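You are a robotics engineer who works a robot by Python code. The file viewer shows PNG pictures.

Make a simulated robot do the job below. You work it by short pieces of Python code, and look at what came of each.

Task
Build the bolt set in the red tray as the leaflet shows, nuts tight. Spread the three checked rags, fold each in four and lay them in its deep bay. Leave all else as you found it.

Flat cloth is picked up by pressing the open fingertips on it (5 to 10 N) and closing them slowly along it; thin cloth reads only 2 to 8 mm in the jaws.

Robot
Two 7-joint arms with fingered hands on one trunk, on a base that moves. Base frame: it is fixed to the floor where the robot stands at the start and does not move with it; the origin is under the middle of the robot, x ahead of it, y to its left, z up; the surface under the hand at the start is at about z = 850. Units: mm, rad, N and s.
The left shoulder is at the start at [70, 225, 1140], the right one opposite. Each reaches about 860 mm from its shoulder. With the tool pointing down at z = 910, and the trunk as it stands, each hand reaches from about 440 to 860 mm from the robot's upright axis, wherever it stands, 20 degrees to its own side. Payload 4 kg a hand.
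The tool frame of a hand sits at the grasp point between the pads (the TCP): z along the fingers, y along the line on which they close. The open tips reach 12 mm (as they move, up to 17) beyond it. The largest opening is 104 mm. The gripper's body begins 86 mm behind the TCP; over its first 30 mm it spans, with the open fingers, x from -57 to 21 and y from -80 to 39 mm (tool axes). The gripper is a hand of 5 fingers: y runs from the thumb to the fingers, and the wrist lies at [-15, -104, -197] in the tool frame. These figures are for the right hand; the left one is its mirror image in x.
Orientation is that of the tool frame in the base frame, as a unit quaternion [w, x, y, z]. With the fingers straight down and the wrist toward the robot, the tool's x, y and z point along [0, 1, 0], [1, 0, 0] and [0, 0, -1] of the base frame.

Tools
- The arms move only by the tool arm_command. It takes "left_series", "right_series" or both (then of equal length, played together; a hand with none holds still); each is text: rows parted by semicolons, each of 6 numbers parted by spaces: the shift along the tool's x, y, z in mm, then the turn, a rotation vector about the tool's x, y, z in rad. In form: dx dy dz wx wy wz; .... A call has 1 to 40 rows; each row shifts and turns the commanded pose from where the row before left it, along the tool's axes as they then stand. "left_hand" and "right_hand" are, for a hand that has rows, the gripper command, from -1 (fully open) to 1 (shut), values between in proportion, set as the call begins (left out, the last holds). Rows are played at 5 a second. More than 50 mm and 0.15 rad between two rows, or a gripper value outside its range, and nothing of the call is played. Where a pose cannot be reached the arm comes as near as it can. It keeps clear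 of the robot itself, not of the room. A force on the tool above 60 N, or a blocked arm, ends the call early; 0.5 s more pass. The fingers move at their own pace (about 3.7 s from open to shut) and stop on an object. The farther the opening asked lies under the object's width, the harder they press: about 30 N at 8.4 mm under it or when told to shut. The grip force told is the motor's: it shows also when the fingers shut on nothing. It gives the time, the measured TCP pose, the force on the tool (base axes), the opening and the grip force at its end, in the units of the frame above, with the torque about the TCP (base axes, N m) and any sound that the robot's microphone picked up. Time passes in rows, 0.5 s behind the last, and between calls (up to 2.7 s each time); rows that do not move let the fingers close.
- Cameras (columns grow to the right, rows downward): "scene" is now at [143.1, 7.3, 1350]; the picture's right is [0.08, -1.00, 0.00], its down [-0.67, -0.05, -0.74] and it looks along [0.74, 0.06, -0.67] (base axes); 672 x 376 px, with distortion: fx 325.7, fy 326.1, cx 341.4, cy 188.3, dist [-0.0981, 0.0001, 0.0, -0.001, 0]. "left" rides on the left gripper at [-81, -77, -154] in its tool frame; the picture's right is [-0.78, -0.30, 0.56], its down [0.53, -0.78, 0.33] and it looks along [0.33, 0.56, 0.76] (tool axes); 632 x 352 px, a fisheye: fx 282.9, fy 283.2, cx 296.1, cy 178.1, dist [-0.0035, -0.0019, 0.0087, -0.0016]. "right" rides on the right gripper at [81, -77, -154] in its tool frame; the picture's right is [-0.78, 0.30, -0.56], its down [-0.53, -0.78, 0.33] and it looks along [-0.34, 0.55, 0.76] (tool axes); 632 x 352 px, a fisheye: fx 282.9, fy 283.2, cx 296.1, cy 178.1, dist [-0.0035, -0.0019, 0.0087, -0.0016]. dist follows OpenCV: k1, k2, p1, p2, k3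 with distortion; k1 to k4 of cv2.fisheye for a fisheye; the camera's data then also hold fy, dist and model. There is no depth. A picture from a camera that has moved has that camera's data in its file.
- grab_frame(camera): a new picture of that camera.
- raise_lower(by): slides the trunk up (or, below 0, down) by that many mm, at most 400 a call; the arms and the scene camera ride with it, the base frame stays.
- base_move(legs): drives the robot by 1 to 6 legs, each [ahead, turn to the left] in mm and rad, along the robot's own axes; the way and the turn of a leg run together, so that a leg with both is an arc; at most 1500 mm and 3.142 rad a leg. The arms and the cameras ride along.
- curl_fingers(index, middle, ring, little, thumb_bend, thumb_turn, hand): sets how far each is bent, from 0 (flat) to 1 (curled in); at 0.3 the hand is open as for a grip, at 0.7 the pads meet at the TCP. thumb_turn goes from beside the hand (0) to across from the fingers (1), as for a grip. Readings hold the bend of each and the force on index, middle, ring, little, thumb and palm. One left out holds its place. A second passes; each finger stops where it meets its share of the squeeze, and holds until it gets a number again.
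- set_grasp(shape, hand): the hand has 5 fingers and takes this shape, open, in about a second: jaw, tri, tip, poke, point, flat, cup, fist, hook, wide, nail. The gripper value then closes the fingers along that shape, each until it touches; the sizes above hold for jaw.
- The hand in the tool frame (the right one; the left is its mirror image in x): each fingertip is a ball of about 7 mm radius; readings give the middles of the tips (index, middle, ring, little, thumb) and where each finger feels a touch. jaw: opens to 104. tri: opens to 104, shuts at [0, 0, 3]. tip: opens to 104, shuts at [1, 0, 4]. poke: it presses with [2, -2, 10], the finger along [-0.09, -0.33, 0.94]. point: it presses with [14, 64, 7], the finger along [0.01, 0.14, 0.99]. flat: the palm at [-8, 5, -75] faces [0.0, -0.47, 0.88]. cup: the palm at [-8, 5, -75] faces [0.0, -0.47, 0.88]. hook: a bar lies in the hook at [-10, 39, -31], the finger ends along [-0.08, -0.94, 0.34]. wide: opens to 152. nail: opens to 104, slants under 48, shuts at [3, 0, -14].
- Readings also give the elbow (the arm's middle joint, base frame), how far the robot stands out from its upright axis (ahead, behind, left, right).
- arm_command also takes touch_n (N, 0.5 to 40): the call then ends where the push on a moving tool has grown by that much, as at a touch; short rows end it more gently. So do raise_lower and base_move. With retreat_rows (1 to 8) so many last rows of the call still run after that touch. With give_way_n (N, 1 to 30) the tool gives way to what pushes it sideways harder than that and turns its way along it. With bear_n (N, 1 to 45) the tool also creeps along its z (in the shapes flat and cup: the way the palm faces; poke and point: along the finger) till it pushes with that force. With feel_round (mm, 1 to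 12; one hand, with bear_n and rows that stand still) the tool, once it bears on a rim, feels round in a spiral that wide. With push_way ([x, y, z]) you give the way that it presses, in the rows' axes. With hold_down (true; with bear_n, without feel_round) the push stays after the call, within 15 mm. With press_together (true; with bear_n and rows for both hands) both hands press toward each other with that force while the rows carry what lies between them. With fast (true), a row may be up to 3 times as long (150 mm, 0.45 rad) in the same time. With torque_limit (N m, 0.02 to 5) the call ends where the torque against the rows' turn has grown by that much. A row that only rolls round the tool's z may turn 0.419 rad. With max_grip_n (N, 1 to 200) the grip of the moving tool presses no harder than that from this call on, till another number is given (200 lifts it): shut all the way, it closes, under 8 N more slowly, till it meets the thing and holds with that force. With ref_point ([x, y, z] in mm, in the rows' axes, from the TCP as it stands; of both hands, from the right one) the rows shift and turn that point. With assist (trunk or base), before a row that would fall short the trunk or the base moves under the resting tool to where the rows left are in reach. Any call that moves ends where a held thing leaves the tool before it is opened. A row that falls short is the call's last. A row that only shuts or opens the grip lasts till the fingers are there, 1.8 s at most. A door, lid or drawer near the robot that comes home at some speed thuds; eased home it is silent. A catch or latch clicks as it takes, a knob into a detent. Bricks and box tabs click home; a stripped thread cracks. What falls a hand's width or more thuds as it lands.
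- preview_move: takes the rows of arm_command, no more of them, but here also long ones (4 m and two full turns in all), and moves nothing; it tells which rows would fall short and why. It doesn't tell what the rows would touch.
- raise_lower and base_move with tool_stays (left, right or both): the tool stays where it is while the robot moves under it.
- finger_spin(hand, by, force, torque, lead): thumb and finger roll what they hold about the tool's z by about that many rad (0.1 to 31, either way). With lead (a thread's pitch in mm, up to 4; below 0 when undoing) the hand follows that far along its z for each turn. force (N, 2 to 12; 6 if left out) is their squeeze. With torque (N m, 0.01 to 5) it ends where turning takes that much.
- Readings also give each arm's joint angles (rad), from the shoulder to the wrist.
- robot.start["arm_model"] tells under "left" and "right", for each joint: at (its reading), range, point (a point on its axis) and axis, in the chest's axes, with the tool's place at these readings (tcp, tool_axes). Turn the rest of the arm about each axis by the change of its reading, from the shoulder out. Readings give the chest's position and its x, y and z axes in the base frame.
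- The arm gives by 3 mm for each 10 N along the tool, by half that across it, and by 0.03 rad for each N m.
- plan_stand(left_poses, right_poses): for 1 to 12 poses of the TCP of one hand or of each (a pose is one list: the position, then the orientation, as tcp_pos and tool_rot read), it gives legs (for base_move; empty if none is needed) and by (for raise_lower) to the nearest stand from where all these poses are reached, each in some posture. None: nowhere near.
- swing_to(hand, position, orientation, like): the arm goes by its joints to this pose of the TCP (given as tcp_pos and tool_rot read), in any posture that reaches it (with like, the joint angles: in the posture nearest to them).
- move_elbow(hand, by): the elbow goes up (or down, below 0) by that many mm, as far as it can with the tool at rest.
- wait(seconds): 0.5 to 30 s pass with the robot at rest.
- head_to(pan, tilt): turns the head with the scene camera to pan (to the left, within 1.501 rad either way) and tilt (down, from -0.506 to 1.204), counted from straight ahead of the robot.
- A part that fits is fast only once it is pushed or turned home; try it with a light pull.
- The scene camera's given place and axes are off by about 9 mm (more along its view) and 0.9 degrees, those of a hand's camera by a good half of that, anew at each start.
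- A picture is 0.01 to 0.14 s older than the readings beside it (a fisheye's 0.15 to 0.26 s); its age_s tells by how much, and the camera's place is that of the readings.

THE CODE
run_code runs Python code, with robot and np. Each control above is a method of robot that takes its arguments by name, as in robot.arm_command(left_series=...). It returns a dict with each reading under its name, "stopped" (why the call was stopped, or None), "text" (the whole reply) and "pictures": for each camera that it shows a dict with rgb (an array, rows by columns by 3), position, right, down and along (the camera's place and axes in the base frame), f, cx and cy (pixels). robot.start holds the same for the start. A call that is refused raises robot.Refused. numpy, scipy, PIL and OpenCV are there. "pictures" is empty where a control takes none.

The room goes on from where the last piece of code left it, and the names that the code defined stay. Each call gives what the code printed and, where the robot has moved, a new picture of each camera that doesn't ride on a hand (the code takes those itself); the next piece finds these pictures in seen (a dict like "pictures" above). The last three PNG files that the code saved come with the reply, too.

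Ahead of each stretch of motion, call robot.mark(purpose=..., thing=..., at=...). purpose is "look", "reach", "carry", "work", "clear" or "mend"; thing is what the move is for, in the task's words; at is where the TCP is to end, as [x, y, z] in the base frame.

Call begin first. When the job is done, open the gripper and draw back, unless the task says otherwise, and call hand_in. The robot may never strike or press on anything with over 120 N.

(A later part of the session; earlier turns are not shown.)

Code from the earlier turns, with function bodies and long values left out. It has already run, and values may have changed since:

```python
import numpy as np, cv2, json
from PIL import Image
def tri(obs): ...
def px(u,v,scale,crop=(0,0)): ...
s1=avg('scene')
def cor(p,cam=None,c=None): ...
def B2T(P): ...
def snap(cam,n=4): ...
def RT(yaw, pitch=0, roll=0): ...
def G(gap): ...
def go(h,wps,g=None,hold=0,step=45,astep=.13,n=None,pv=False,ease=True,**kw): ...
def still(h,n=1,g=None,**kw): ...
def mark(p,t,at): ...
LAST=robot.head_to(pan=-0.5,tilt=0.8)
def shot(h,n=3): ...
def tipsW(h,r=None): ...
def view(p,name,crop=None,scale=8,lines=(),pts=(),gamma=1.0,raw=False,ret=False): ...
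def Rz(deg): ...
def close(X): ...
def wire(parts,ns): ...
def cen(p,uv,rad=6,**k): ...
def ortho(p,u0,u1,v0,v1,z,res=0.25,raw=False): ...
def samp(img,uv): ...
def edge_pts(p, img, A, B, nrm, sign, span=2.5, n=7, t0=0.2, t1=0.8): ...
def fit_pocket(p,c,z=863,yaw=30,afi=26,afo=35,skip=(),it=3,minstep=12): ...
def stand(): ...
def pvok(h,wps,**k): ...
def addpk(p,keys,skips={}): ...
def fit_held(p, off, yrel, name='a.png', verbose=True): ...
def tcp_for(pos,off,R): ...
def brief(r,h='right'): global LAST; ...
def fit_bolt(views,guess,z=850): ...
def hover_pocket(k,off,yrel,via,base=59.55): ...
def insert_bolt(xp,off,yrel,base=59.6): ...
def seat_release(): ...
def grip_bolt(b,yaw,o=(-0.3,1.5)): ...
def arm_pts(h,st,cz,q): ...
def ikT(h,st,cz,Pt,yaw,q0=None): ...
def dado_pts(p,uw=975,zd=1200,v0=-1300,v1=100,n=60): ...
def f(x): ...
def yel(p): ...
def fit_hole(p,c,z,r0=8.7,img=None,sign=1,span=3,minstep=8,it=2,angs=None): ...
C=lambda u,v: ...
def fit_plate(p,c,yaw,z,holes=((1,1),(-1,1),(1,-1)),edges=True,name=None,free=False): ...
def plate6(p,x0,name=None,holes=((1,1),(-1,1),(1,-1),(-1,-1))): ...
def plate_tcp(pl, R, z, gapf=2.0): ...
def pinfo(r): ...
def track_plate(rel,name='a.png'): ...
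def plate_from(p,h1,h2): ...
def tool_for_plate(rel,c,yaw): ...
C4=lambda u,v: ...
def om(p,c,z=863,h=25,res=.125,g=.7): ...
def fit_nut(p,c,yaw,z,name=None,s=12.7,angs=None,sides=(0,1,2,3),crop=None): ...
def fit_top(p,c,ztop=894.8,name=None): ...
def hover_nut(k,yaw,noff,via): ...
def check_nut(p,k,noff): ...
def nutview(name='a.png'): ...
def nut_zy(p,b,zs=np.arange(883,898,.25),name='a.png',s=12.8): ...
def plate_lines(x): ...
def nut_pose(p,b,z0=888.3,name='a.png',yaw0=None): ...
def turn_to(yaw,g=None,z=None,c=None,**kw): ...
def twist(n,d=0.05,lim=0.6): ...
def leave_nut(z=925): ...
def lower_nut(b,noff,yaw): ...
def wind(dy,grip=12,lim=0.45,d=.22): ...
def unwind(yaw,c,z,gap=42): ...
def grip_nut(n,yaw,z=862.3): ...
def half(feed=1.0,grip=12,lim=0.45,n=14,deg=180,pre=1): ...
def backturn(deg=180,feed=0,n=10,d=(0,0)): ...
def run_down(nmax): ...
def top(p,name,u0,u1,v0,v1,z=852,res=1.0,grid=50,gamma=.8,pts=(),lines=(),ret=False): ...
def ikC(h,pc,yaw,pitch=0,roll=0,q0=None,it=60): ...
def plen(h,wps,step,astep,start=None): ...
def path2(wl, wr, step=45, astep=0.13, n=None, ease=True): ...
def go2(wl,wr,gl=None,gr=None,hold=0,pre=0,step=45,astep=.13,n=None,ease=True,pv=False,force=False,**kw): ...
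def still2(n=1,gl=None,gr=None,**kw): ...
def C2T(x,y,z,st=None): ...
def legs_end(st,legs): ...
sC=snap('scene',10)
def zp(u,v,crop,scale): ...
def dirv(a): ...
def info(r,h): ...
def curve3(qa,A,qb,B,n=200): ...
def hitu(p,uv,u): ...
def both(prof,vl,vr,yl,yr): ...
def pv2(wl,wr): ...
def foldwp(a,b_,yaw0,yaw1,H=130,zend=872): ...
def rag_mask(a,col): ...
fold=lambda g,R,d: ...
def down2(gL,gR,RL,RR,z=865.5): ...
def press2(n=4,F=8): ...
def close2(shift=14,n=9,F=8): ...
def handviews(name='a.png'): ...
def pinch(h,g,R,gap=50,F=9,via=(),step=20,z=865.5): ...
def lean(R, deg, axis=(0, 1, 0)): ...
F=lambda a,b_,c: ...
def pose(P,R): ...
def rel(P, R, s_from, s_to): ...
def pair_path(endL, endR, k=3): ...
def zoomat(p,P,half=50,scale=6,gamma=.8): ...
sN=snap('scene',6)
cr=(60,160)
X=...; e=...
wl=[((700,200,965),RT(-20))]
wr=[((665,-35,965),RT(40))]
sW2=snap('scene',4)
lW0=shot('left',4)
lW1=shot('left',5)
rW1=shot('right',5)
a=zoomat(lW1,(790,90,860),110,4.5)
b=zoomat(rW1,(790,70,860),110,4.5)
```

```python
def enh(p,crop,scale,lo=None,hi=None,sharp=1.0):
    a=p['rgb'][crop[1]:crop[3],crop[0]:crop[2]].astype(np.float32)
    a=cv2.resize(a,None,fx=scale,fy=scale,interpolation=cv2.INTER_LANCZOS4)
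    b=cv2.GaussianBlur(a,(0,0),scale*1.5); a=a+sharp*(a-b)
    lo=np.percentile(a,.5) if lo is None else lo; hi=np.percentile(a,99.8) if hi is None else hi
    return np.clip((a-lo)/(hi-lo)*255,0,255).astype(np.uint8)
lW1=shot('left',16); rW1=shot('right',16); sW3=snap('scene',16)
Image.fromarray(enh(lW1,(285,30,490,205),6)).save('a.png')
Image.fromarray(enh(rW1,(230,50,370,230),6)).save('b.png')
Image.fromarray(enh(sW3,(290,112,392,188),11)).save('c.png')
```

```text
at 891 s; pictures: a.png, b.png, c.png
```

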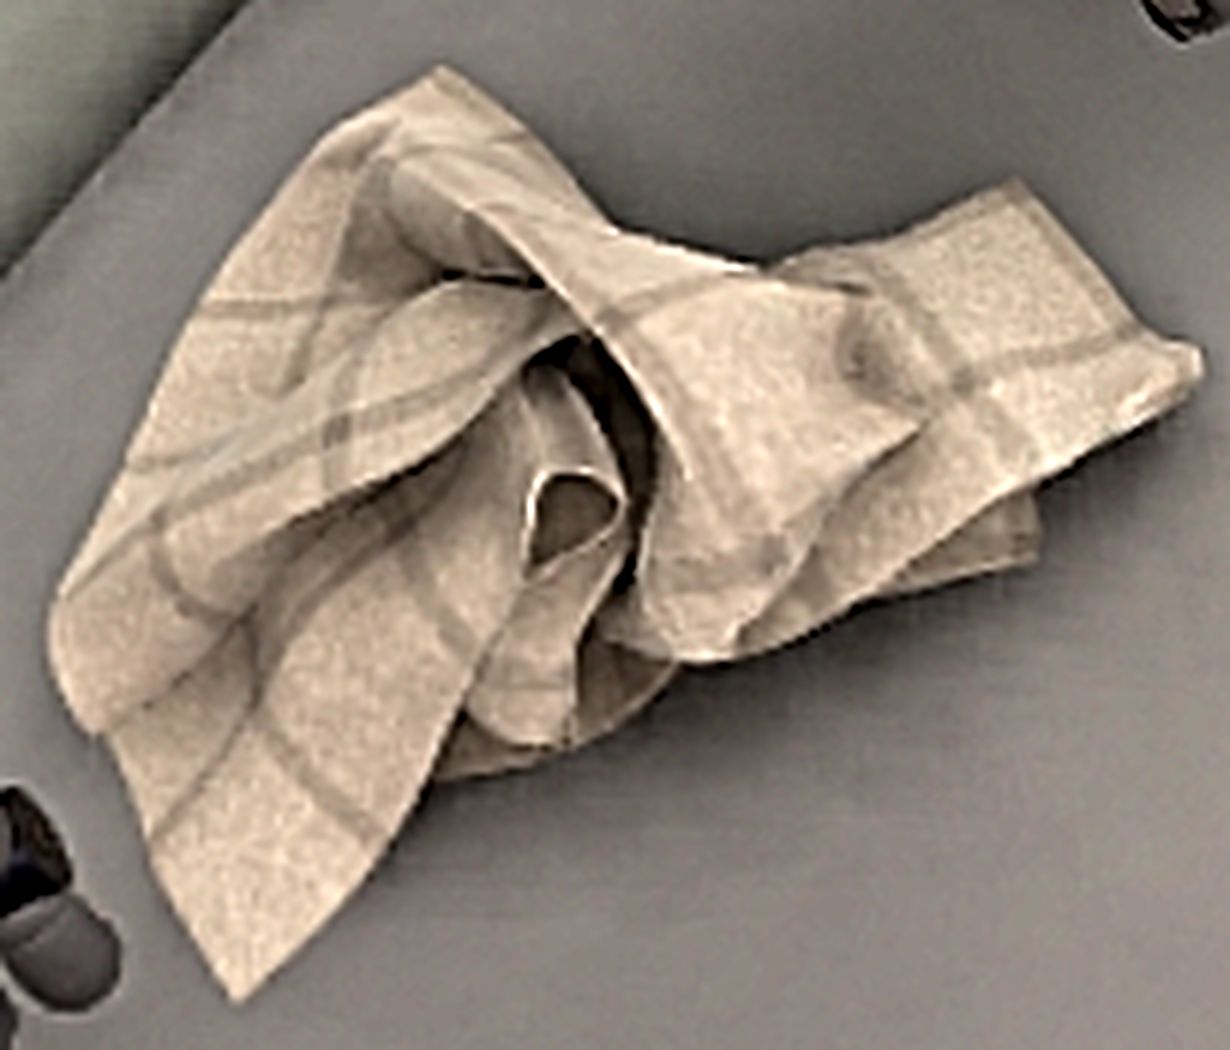

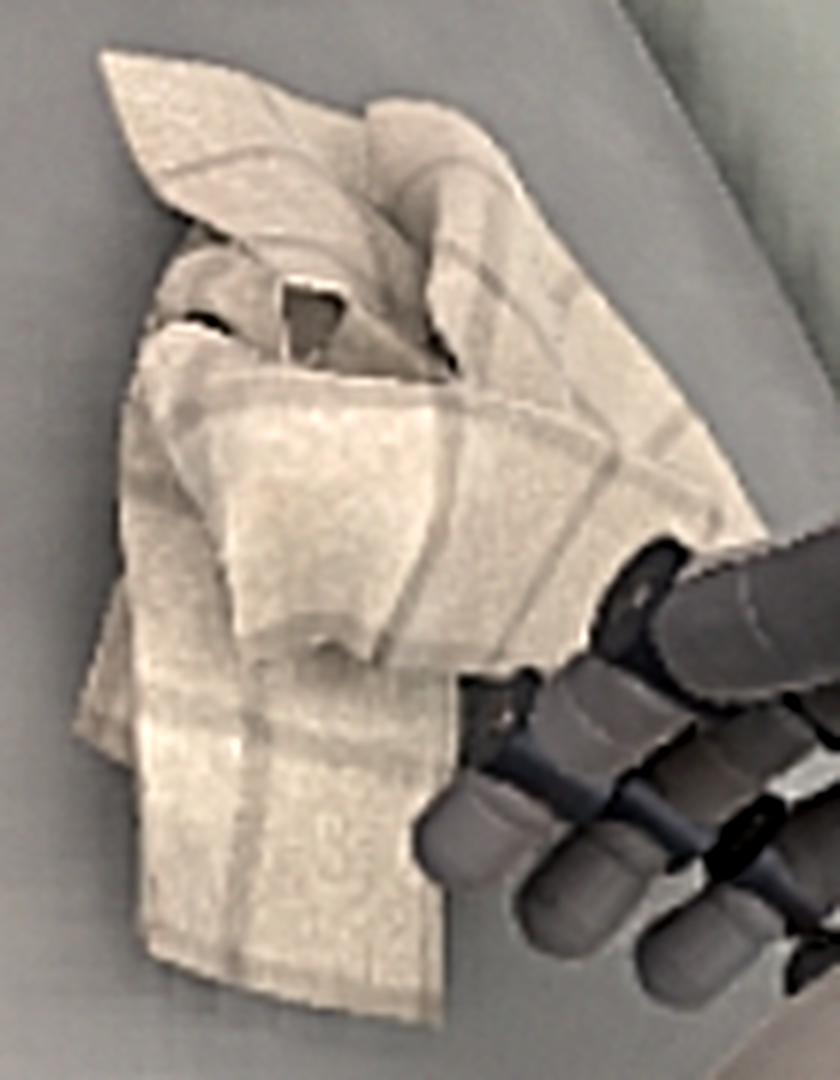

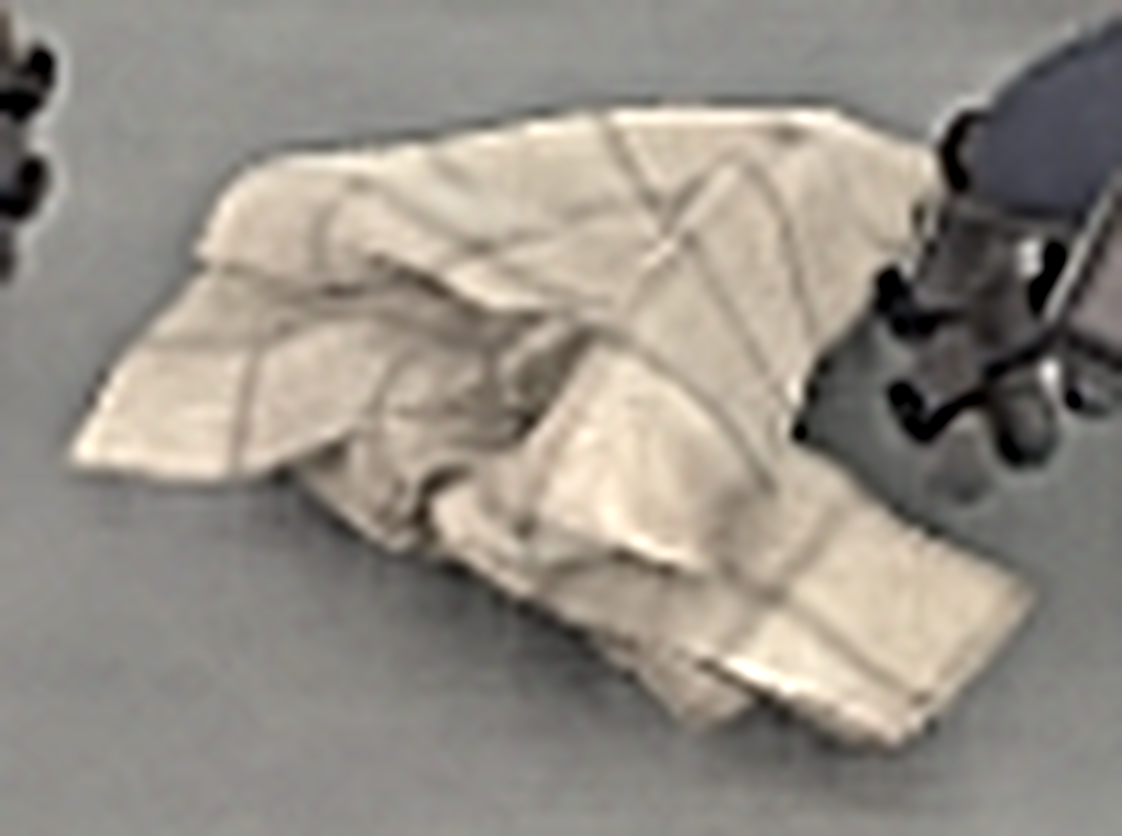

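```python
L_=lambda x,y:(cor(lW1),px(x,y,6,(285,30))); R_=lambda x,y:(cor(rW1),px(x,y,6,(230,50))); H_=lambda x,y:(cor(sW3),px(x,y,11,(290,112))); N_=lambda x,y:(cor(sN),px(x,y,8,(60,160)))
for nm,o in [('P1',[L_(238,1000),R_(102,52),H_(70,460)]),('P1x',[L_(258,710),R_(295,152),H_(255,350)]),('P1r',[L_(382,845),R_(160,185),H_(238,472)]),('P1l',[L_(155,842),R_(262,88),H_(140,348)]),
  ('P1r2',[L_(470,660),R_(240,245)]),('lobeL',[L_(100,735),R_(368,108),H_(198,255)]),
  ('P3',[L_(440,65),N_(662,120)]),('r0',[L_(385,160),R_(715,520),N_(540,172)]),('r1',[R_(612,455),N_(470,285),L_(470,215)]),('r2',[R_(452,402),L_(610,320)]),
  ('P2',[L_(1015,178),R_(442,1020),H_(1032,590)]),('P2x',[L_(960,385),R_(255,730),H_(775,600)]),('P2b',[L_(1200,360),R_(148,950),H_(900,740)]),('P4',[L_(1035,560),R_(75,730),H_(700,725)])]:
    X,e=tri(o); print(nm,B2T(X).round(0),np.abs(e).max())
a=top(lW1,None,670,930,-60,210,z=855,res=.42,grid=25,ret=True); b=top(sN,None,670,930,-60,210,z=855,res=.42,grid=25,ret=True)
Image.fromarray(np.hstack([a,b])).save('a.png')
for st in [(135,-3,0),(155,-3,0)]:
    for h,P,ys in [('left',(790,160,860),(-20,-45,-60)),('right',(860,15,860),(-45,-30,0,30,60))]:
        for y in ys:
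            r=ikT(h,st,1264,P,y); print(st,h,y,np.round(r[0],2),round(r[1],3))
```

```text
P1 [771. 187. 848.] 0.7
P1x [795. 144. 865.] 2.3
P1r [768. 147. 850.] 1.0
P1l [812. 176. 846.] 1.3
P1r2 [759. 113. 877.] 0.3
lobeL [838. 167. 852.] 1.1
P3 [889. -11. 852.] 0.4
r0 [859.  30. 875.] 3.6
r1 [805.  47. 899.] 0.5
r2 [758.  59. 909.] 0.5
P2 [746. -36. 851.] 1.0
P2x [721.  22. 869.] 0.3
P2b [688.  -7. 865.] 0.9
P4 [699.  36. 851.] 0.7
(135, -3, 0) left -20 [ 1.03  0.59 -1.32  1.3   0.87 -0.79  0.48] 0.0
(135, -3, 0) left -45 [ 1.06  0.57 -1.32  1.13  1.41 -0.74 -0.35] 0.0
(135, -3, 0) left -60 [ 1.07  0.51 -1.25  0.97  1.65 -0.88 -0.83] 0.0
(135, -3, 0) right -45 [ 1.2  -0.24 -1.52  0.36  0.59 -1.28  1.66] 0.235
(135, -3, 0) right -30 [ 1.21 -0.25 -1.59  0.36  0.68 -1.1   1.45] 0.135
(135, -3, 0) right 0 [ 1.17 -0.14 -1.42  0.48  0.7  -0.84  0.89] 0.0
(135, -3, 0) right 30 [ 1.18 -0.08 -1.36  0.43  1.19 -0.67 -0.01] 0.0
(135, -3, 0) right 60 [ 1.17 -0.06 -1.28  0.36  1.65 -0.83 -0.89] 0.108
(155, -3, 0) left -20 [ 1.01  0.64 -1.33  1.4   0.82 -0.81  0.55] 0.0
(155, -3, 0) left -45 [ 1.05  0.63 -1.34  1.25  1.36 -0.73 -0.27] 0.0
(155, -3, 0) left -60 [ 1.05  0.58 -1.28  1.1   1.62 -0.85 -0.75] 0.0
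(155, -3, 0) right -45 [ 1.19 -0.26 -1.51  0.36  0.59 -1.29  1.67] 0.236
(155, -3, 0) right -30 [ 1.19 -0.37 -1.44  0.19  0.57 -1.05  1.38] 0.001
(155, -3, 0) right 0 [ 1.16 -0.04 -1.45  0.71  0.64 -0.93  1.01] 0.0
(155, -3, 0) right 30 [ 1.16  0.04 -1.42  0.69  1.07 -0.7   0.21] 0.0
(155, -3, 0) right 60 [ 1.2  -0.13 -1.23  0.21  1.66 -0.84 -0.98] 0.135
at 891 s; pictures: a.png
```

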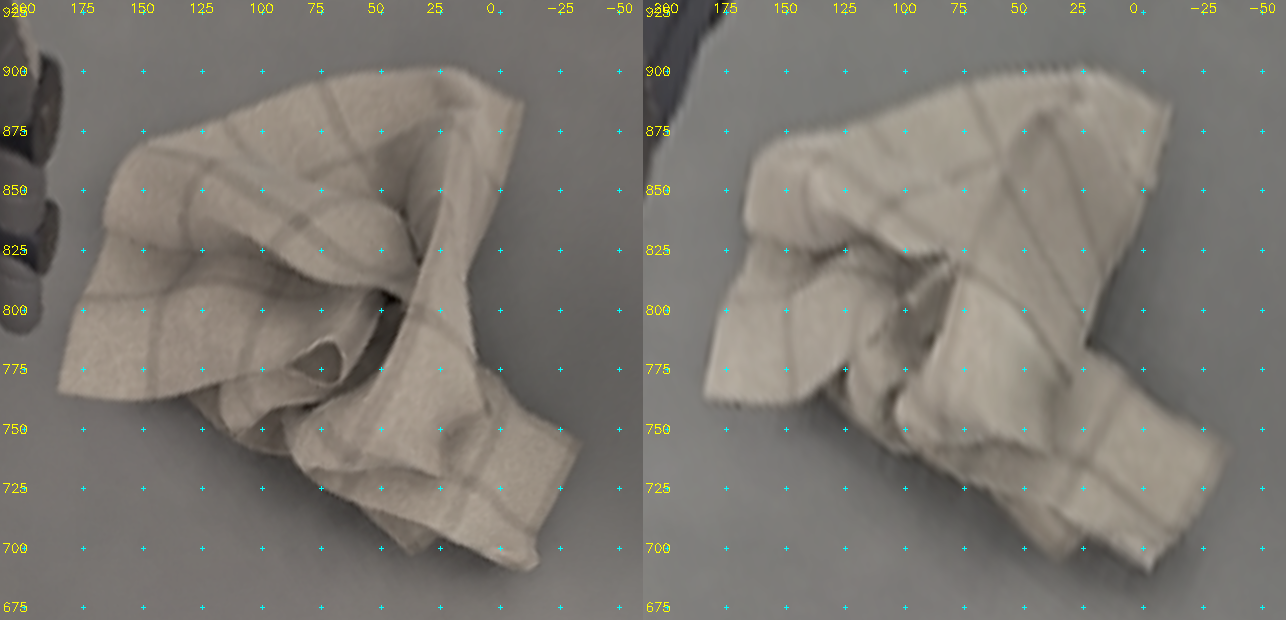

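```python
mark('reach','white rag',(792,148,865))
r=brief(robot.base_move(legs=[[85,0]]),'both'); print(stand())
gL=(792.5,148); RL=RT(-58,.7); gR=(862,32); RR=RT(27,.7)
wl=[((gL[0]-2,gL[1]+8,915),RL),((gL[0],gL[1],890),RL),((gL[0],gL[1],857),RL)]
wr=[((gR[0]-12,gR[1]-8,930),RR),((gR[0],gR[1],900),RR),((gR[0],gR[1],857),RR)]
print(pv2(wl,wr))
lW2=shot('left',6); rW2=shot('right',6)
a=top(lW2,None,670,930,-60,210,z=852,res=.42,grid=25,ret=True); b=top(rW2,None,670,930,-60,210,z=852,res=.42,grid=25,ret=True)
Image.fromarray(np.hstack([a,b])).save('a.png')
for y in (-90,-100,-110,-120):
    for st in [(10,-3,0),(-20,-3,0)]:
        print(y,st,[round(ikT('left',st,1264,P,y,LAST['left_joint angles'])[1],3) for P in [(350,205,1215),(480,205,1050),(630,205,868)]],[round(ikT('right',st,1264,P,40,LAST['right_joint angles'])[1],3) for P in [(350,-45,1215),(480,-45,1050),(630,-45,868)]])
```

```text
t 893.0 | l T[788.6 200.5 952.9] y-20.2 F[ 0.5 -0.8  2.1] gap 49.3 gf 0.1 | r T[758.6 -39.5 948.2] y40.0 F[0.9 2.3 0.5] gap 49.1 gf 0.0
(np.float64(153.613436340341), np.float64(-2.154570888137914), np.float64(0.005129504853078393))
every row is in reach
-90 (10, -3, 0) [np.float64(0.0), np.float64(0.0), np.float64(0.0)] [np.float64(0.0), np.float64(0.0), np.float64(0.001)]
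-90 (-20, -3, 0) [np.float64(0.0), np.float64(0.0), np.float64(0.0)] [np.float64(0.001), np.float64(0.0), np.float64(0.0)]
-100 (10, -3, 0) [np.float64(0.001), np.float64(0.0), np.float64(0.0)] [np.float64(0.0), np.float64(0.0), np.float64(0.001)]
-100 (-20, -3, 0) [np.float64(0.001), np.float64(0.001), np.float64(0.055)] [np.float64(0.001), np.float64(0.0), np.float64(0.0)]
-110 (10, -3, 0) [np.float64(0.0), np.float64(0.0), np.float64(0.001)] [np.float64(0.0), np.float64(0.0), np.float64(0.001)]
-110 (-20, -3, 0) [np.float64(0.0), np.float64(0.0), np.float64(0.085)] [np.float64(0.001), np.float64(0.0), np.float64(0.0)]
-120 (10, -3, 0) [np.float64(0.0), np.float64(0.001), np.float64(0.037)] [np.float64(0.0), np.float64(0.0), np.float64(0.001)]
-120 (-20, -3, 0) [np.float64(0.0), np.float64(0.001), np.float64(0.125)] [np.float64(0.001), np.float64(0.0), np.float64(0.0)]
at 893 s; pictures: scene, a.png
```

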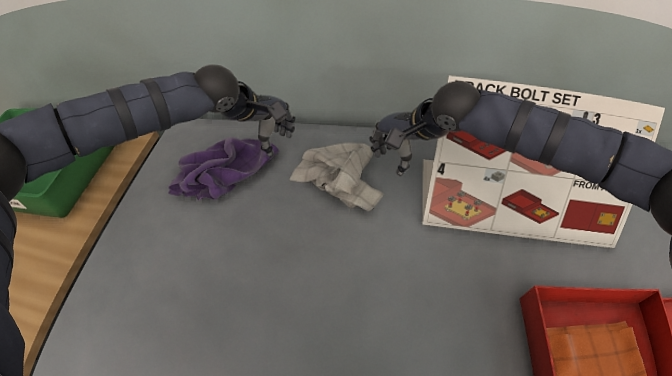

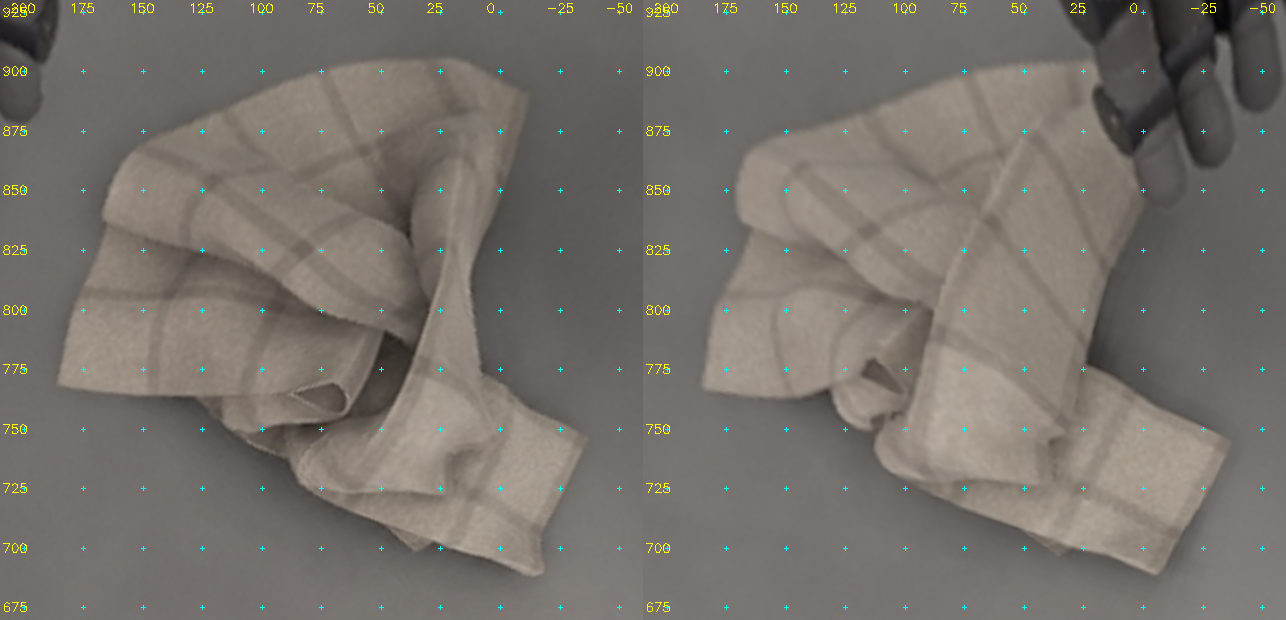

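```python
wl[-1]=((gL[0],gL[1],865.5),RL); wr[-1]=((gR[0],gR[1],865.5),RR)
go2(wl,wr,gl=G(46),gr=G(50),step=20)
press2(5,9)
pl,pr=handviews('a.png')
print(B2T(tipsW('left')[0]),B2T(tipsW('left')[4]),B2T(tipsW('right')[0]),B2T(tipsW('right')[4]))
Image.fromarray(np.hstack([zoomat(pl,(792,148,855),70,4.5),zoomat(pr,(862,32,855),70,4.5)])).save('b.png')
```

```text
t 895.5 | l T[789.7 148.  867.7] y-58.1 F[0.3 0.8 2.9] gap 45.7 gf 0.1 | r T[859.1  32.5 867.1] y27.3 F[1.2 2.3 2.3] gap 49.1 gf 0.0 left joints allow a turn about the tool's z of: [0.698, -0.175] right joints allow a turn about the tool's z of: [0.873, -0.175]
t 897.0 | l T[790.2 147.6 864.1] y-57.8 F[0.3 0.6 6.6] gap 45.2 gf 0.0 | r T[859.3  32.6 862.8] y27.3 F[0.  2.4 6.8] gap 49.6 gf 0.0 left joints allow a turn about the tool's z of: [0.698, -0.175] right joints allow a turn about the tool's z of: [0.873, -0.175]
[801.05 119.94 860.93] [774.   173.24 860.74] [885.    52.39 859.92] [829.74  17.74 859.44]
left [ 678.24  173.6  1015.5 ] (233, 160)
right [ 750.88   68.69 1015.8 ] (233, 159)
at 897 s; pictures: scene, a.png, b.png
```

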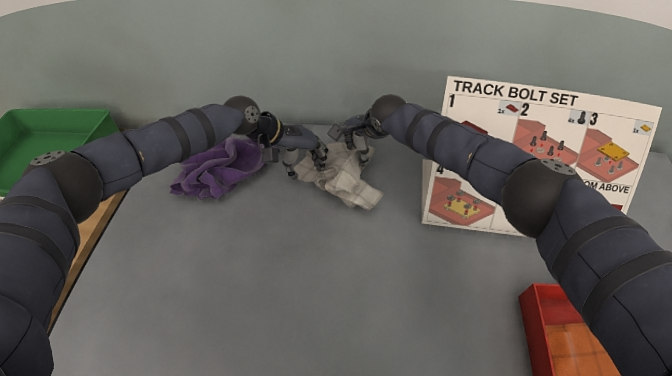

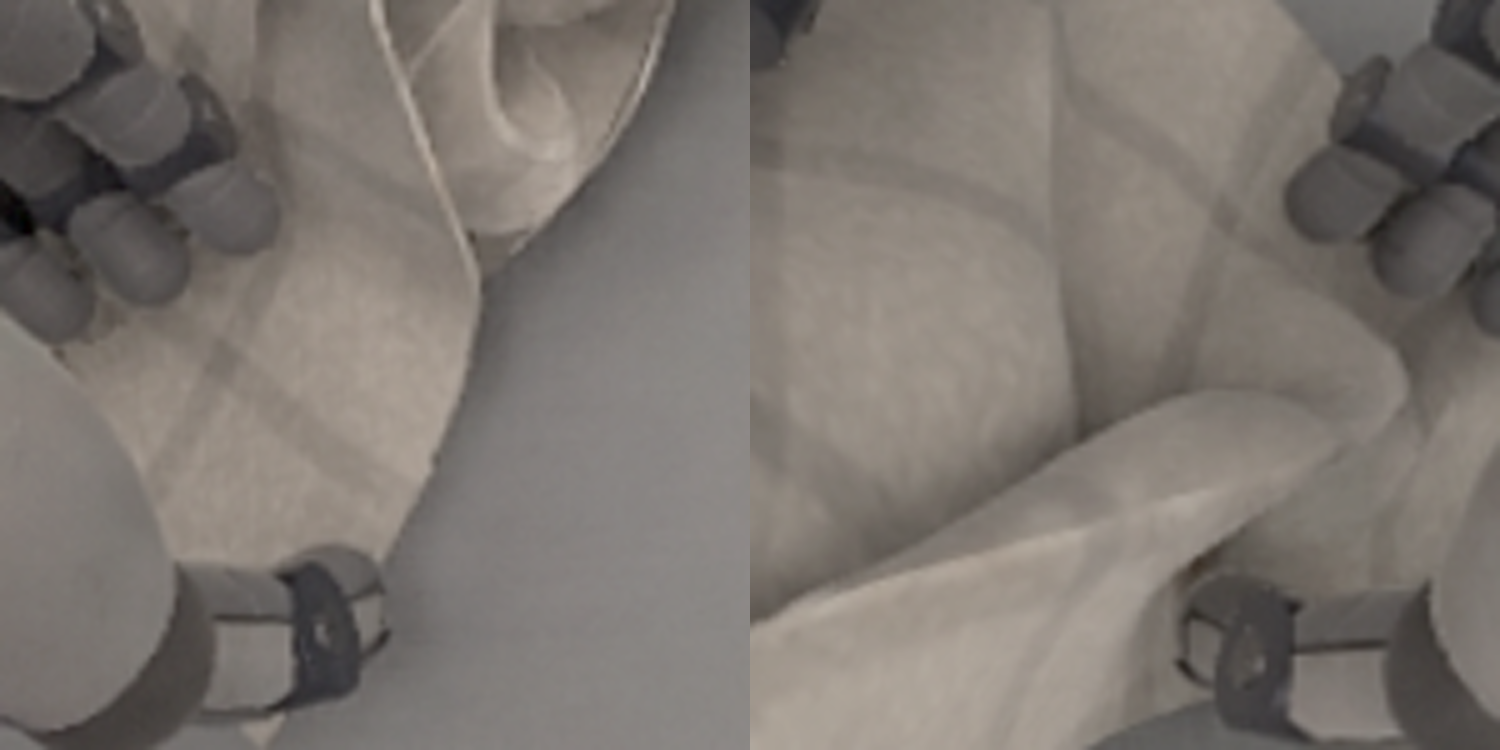

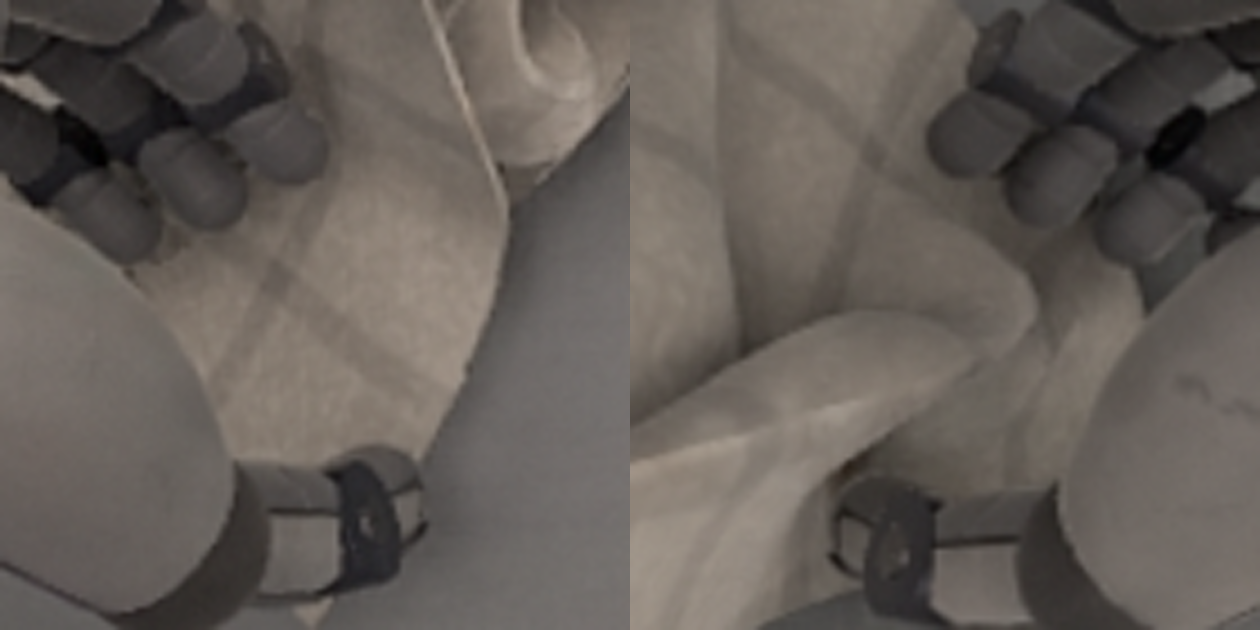

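```python
mark('work','white rag',(792,148,864))
r=still2(8,gl=1,gr=1,bear_n=9,max_grip_n=7); info(r,'left'); info(r,'right')
pl,pr=handviews('a.png')
```

```text
t 901.0 | l T[790.1 145.9 863. ] y-57.9 F[ 1.7 -1.   8.8] gap 0.3 gf 6.8 | r T[858.7  33.1 863.3] y27.3 F[-1.2  2.8  8.8] gap 0.0 gf 6.8 left joints allow a turn about the tool's z of: [0.698, -0.175] right joints allow a turn about the tool's z of: [0.873, -0.175]
   left [[-6.2, 15.0, 2.7], [11.8, -1.4, 3.9], [-1.0, 3.3, 0.3]] [0.0, 0.0, 0.0, 0.0, 0.0, 0.0] [1.49, -0.96, 8.35]
   right [[6.4, 2.5, 4.0], [-11.1, 2.9, 4.2], [-0.7, -13.6, 2.1]] [0.0, 0.0, 0.0, 0.0, 0.0, 0.0] [-1.07, 2.62, 9.0]
at 901 s; pictures: scene, a.png
```

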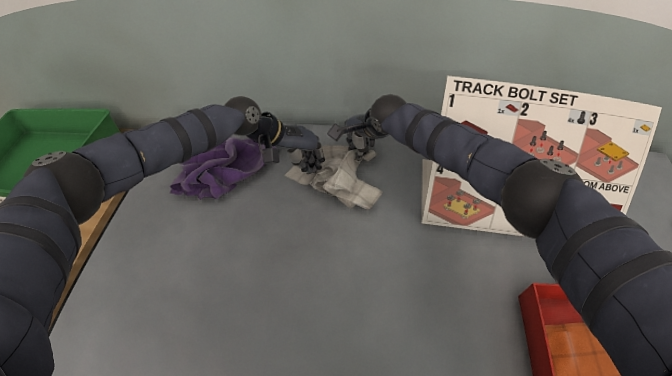

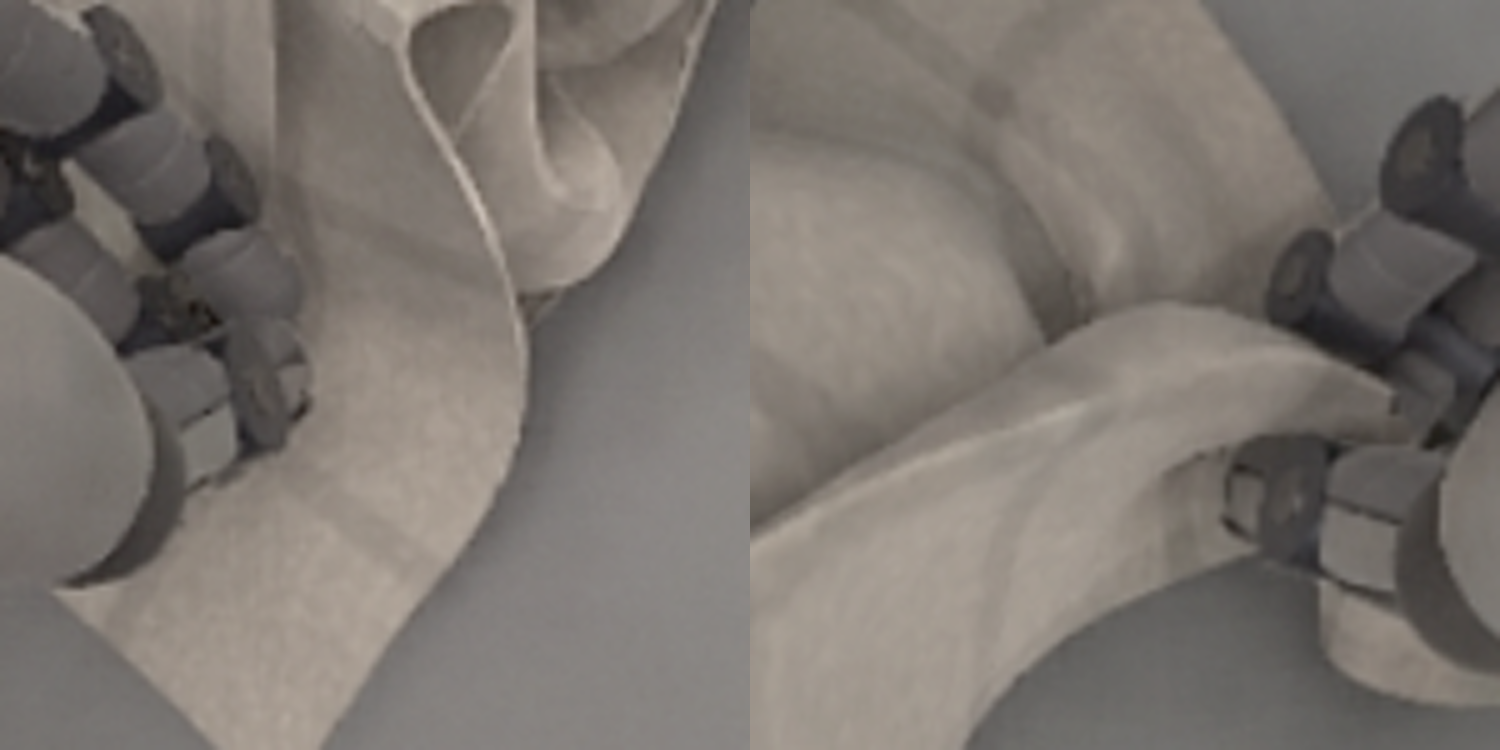

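```python
sX=snap('scene',8)
a=top(pl,None,700,860,80,240,z=852,res=.26,grid=20,ret=True); b=top(sX,None,700,860,80,240,z=852,res=.26,grid=20,ret=True)
Image.fromarray(np.hstack([a,b])).save('a.png')
view(pr,'b.png',None,2,gamma=.8)
```

```text
at 901 s; pictures: a.png, b.png
```

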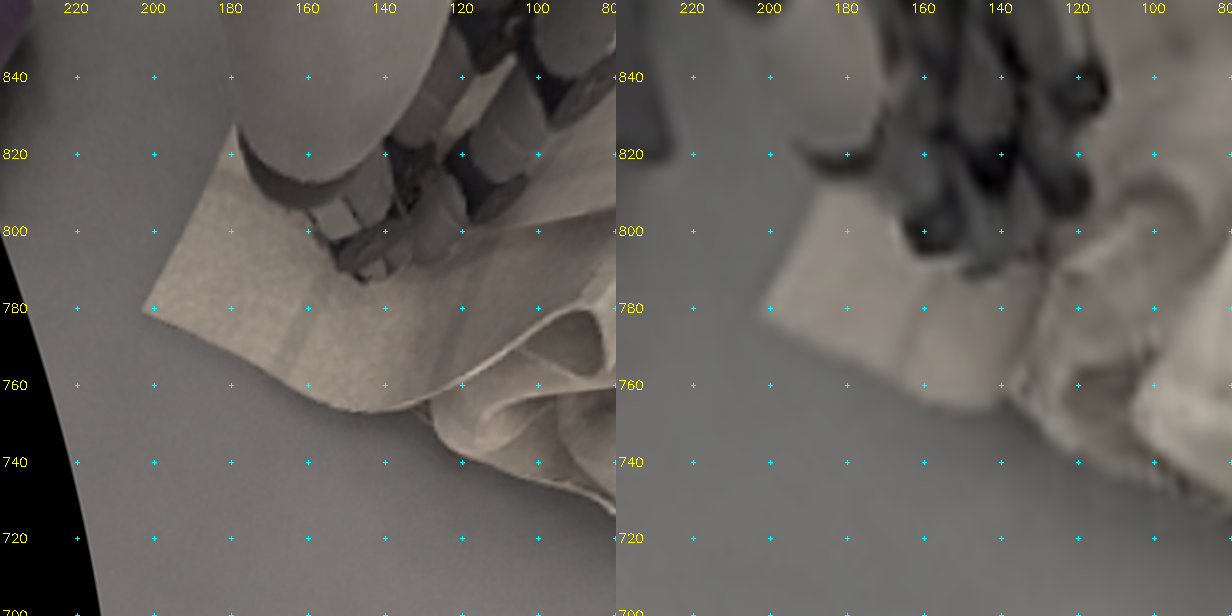

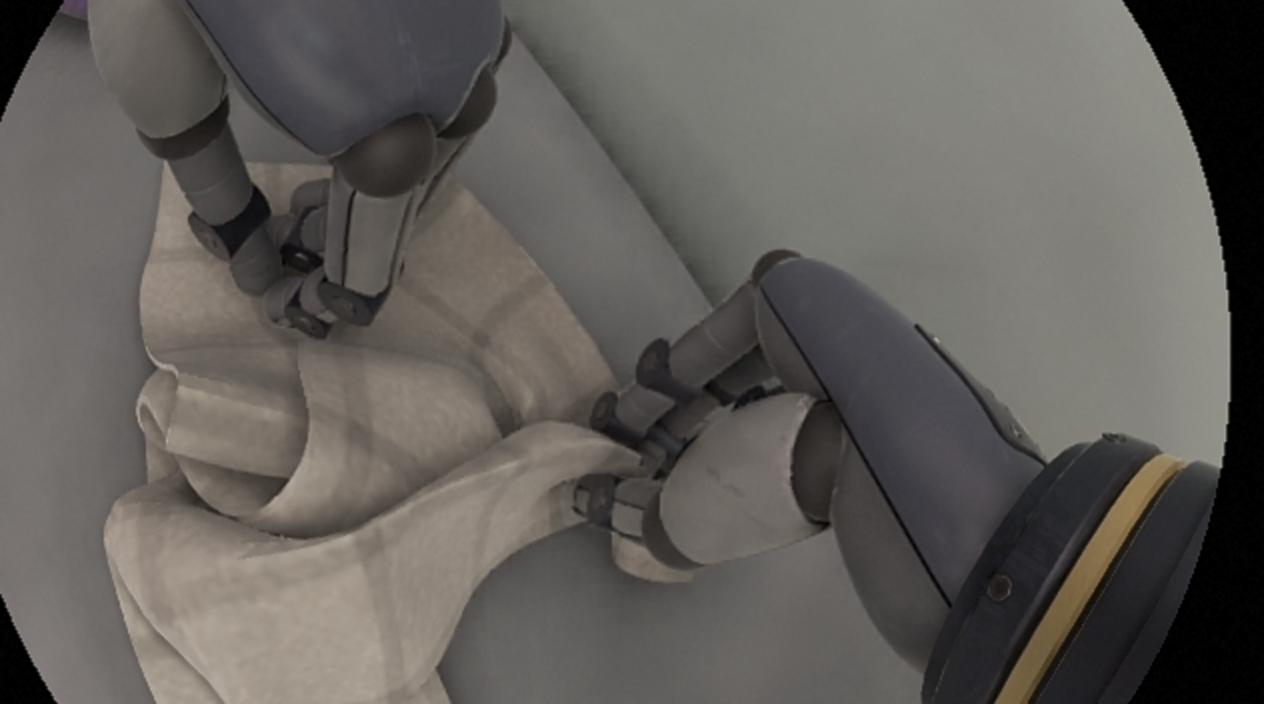

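```python
mark('mend','white rag',(796,160,865))
go('left',[((790,147,882),RT(-58,1)),((795,160,892),RT(-66,1.5))],step=12)
still('left',1,g=G(50))
pl=shot('left',6); pr=shot('right',6)
a=top(pl,None,720,920,40,240,z=852,res=.32,grid=20,ret=True); b=top(pr,None,720,920,40,240,z=852,res=.32,grid=20,ret=True)
Image.fromarray(np.hstack([a,b])).save('a.png')
view(pr,'b.png',(50,20,370,300),3.5,gamma=.8)
```

```text
t 903.1 | l T[795.4 162.1 885.1] y-66.1 F[ 0.3  0.3 -0.1] gap 1.0 gf 2.9 left joints allow a turn about the tool's z of: [0.524, -0.349]
t 904.3 | l T[795.3 162.2 885.1] y-66.1 F[ 0.3  0.3 -0.1] gap 49.0 gf 0.1 left joints allow a turn about the tool's z of: [0.524, -0.349]
at 904 s; pictures: scene, a.png, b.png
```

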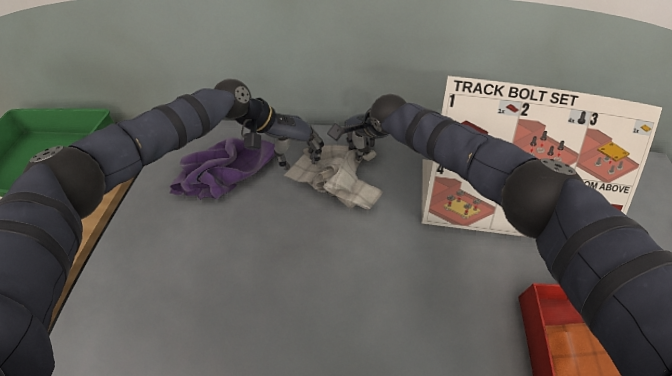

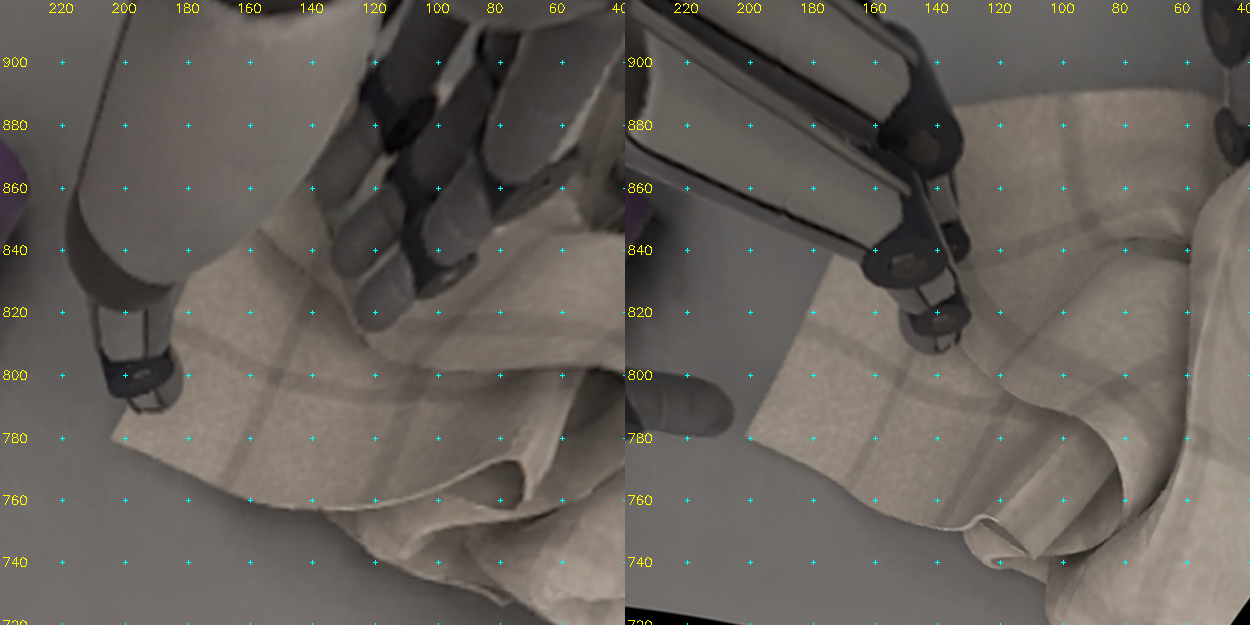

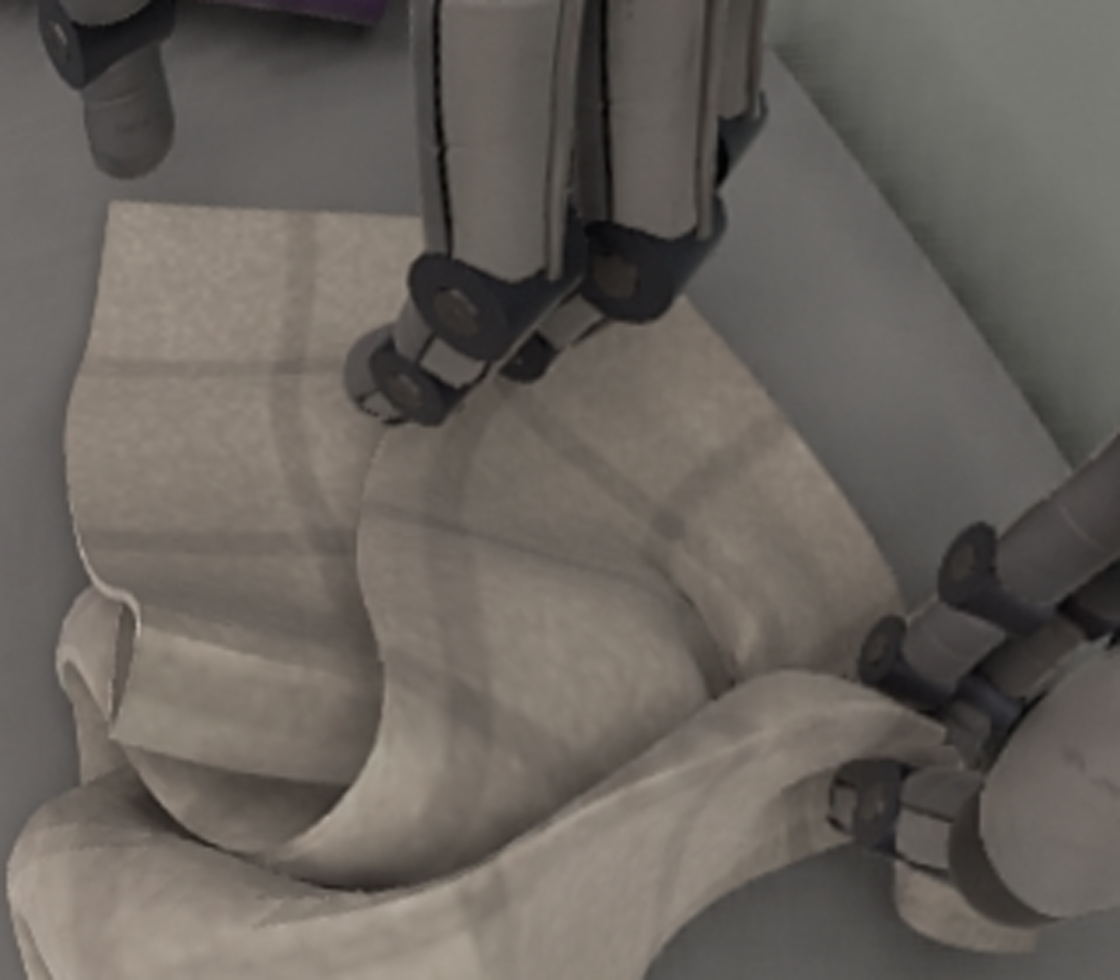

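```python
R=RT(-51,1.2); g=(803.5,165.5)
w=[((g[0],g[1],880),R),((g[0],g[1],865),R)]
assert pvok('left',w+[((g[0],g[1],857),R)])
go('left',w,g=G(46),step=12)
r=still('left',5,bear_n=9); print(B2T(tipsW('left')[0]),B2T(tipsW('left')[1]),B2T(tipsW('left')[4]))
pl0=shot('left',3)
r=still('left',8,g=1,bear_n=9,max_grip_n=7); info(r,'left')
pl=shot('left',3); pr=shot('right',3)
Image.fromarray(np.hstack([view(p,None,(250,150,400,300),5,gamma=.65,ret=True) for p in (pl0,pl)])).save('a.png')
view(pr,'b.png',(50,20,370,300),3.5,gamma=.8)
```

```text
t 905.6 | l T[803.7 165.2 865.5] y-50.9 F[0.9 0.8 2.5] gap 46.6 gf 0.1 left joints allow a turn about the tool's z of: [0.698, -0.175]
t 906.9 | l T[804.1 165.1 862.8] y-50.8 F[0.  0.4 9.1] gap 45.6 gf 0.1 left joints allow a turn about the tool's z of: [0.698, -0.175]
[818.61 138.3  860.01] [831.38 148.59 859.83] [783.65 188.88 859.36]
t 910.5 | l T[804.  164.8 863. ] y-50.9 F[0.  0.8 8.5] gap 0.0 gf 7.6 left joints allow a turn about the tool's z of: [0.698, -0.175]
   left [[-6.4, 1.9, 4.2], [10.6, 1.8, 3.9], [0.2, -12.0, 4.0]] [0.1, 0.1, 0.0, 0.0, 0.7, 0.1] [-0.13, 0.75, 8.8]
at 911 s; pictures: scene, a.png, b.png
```

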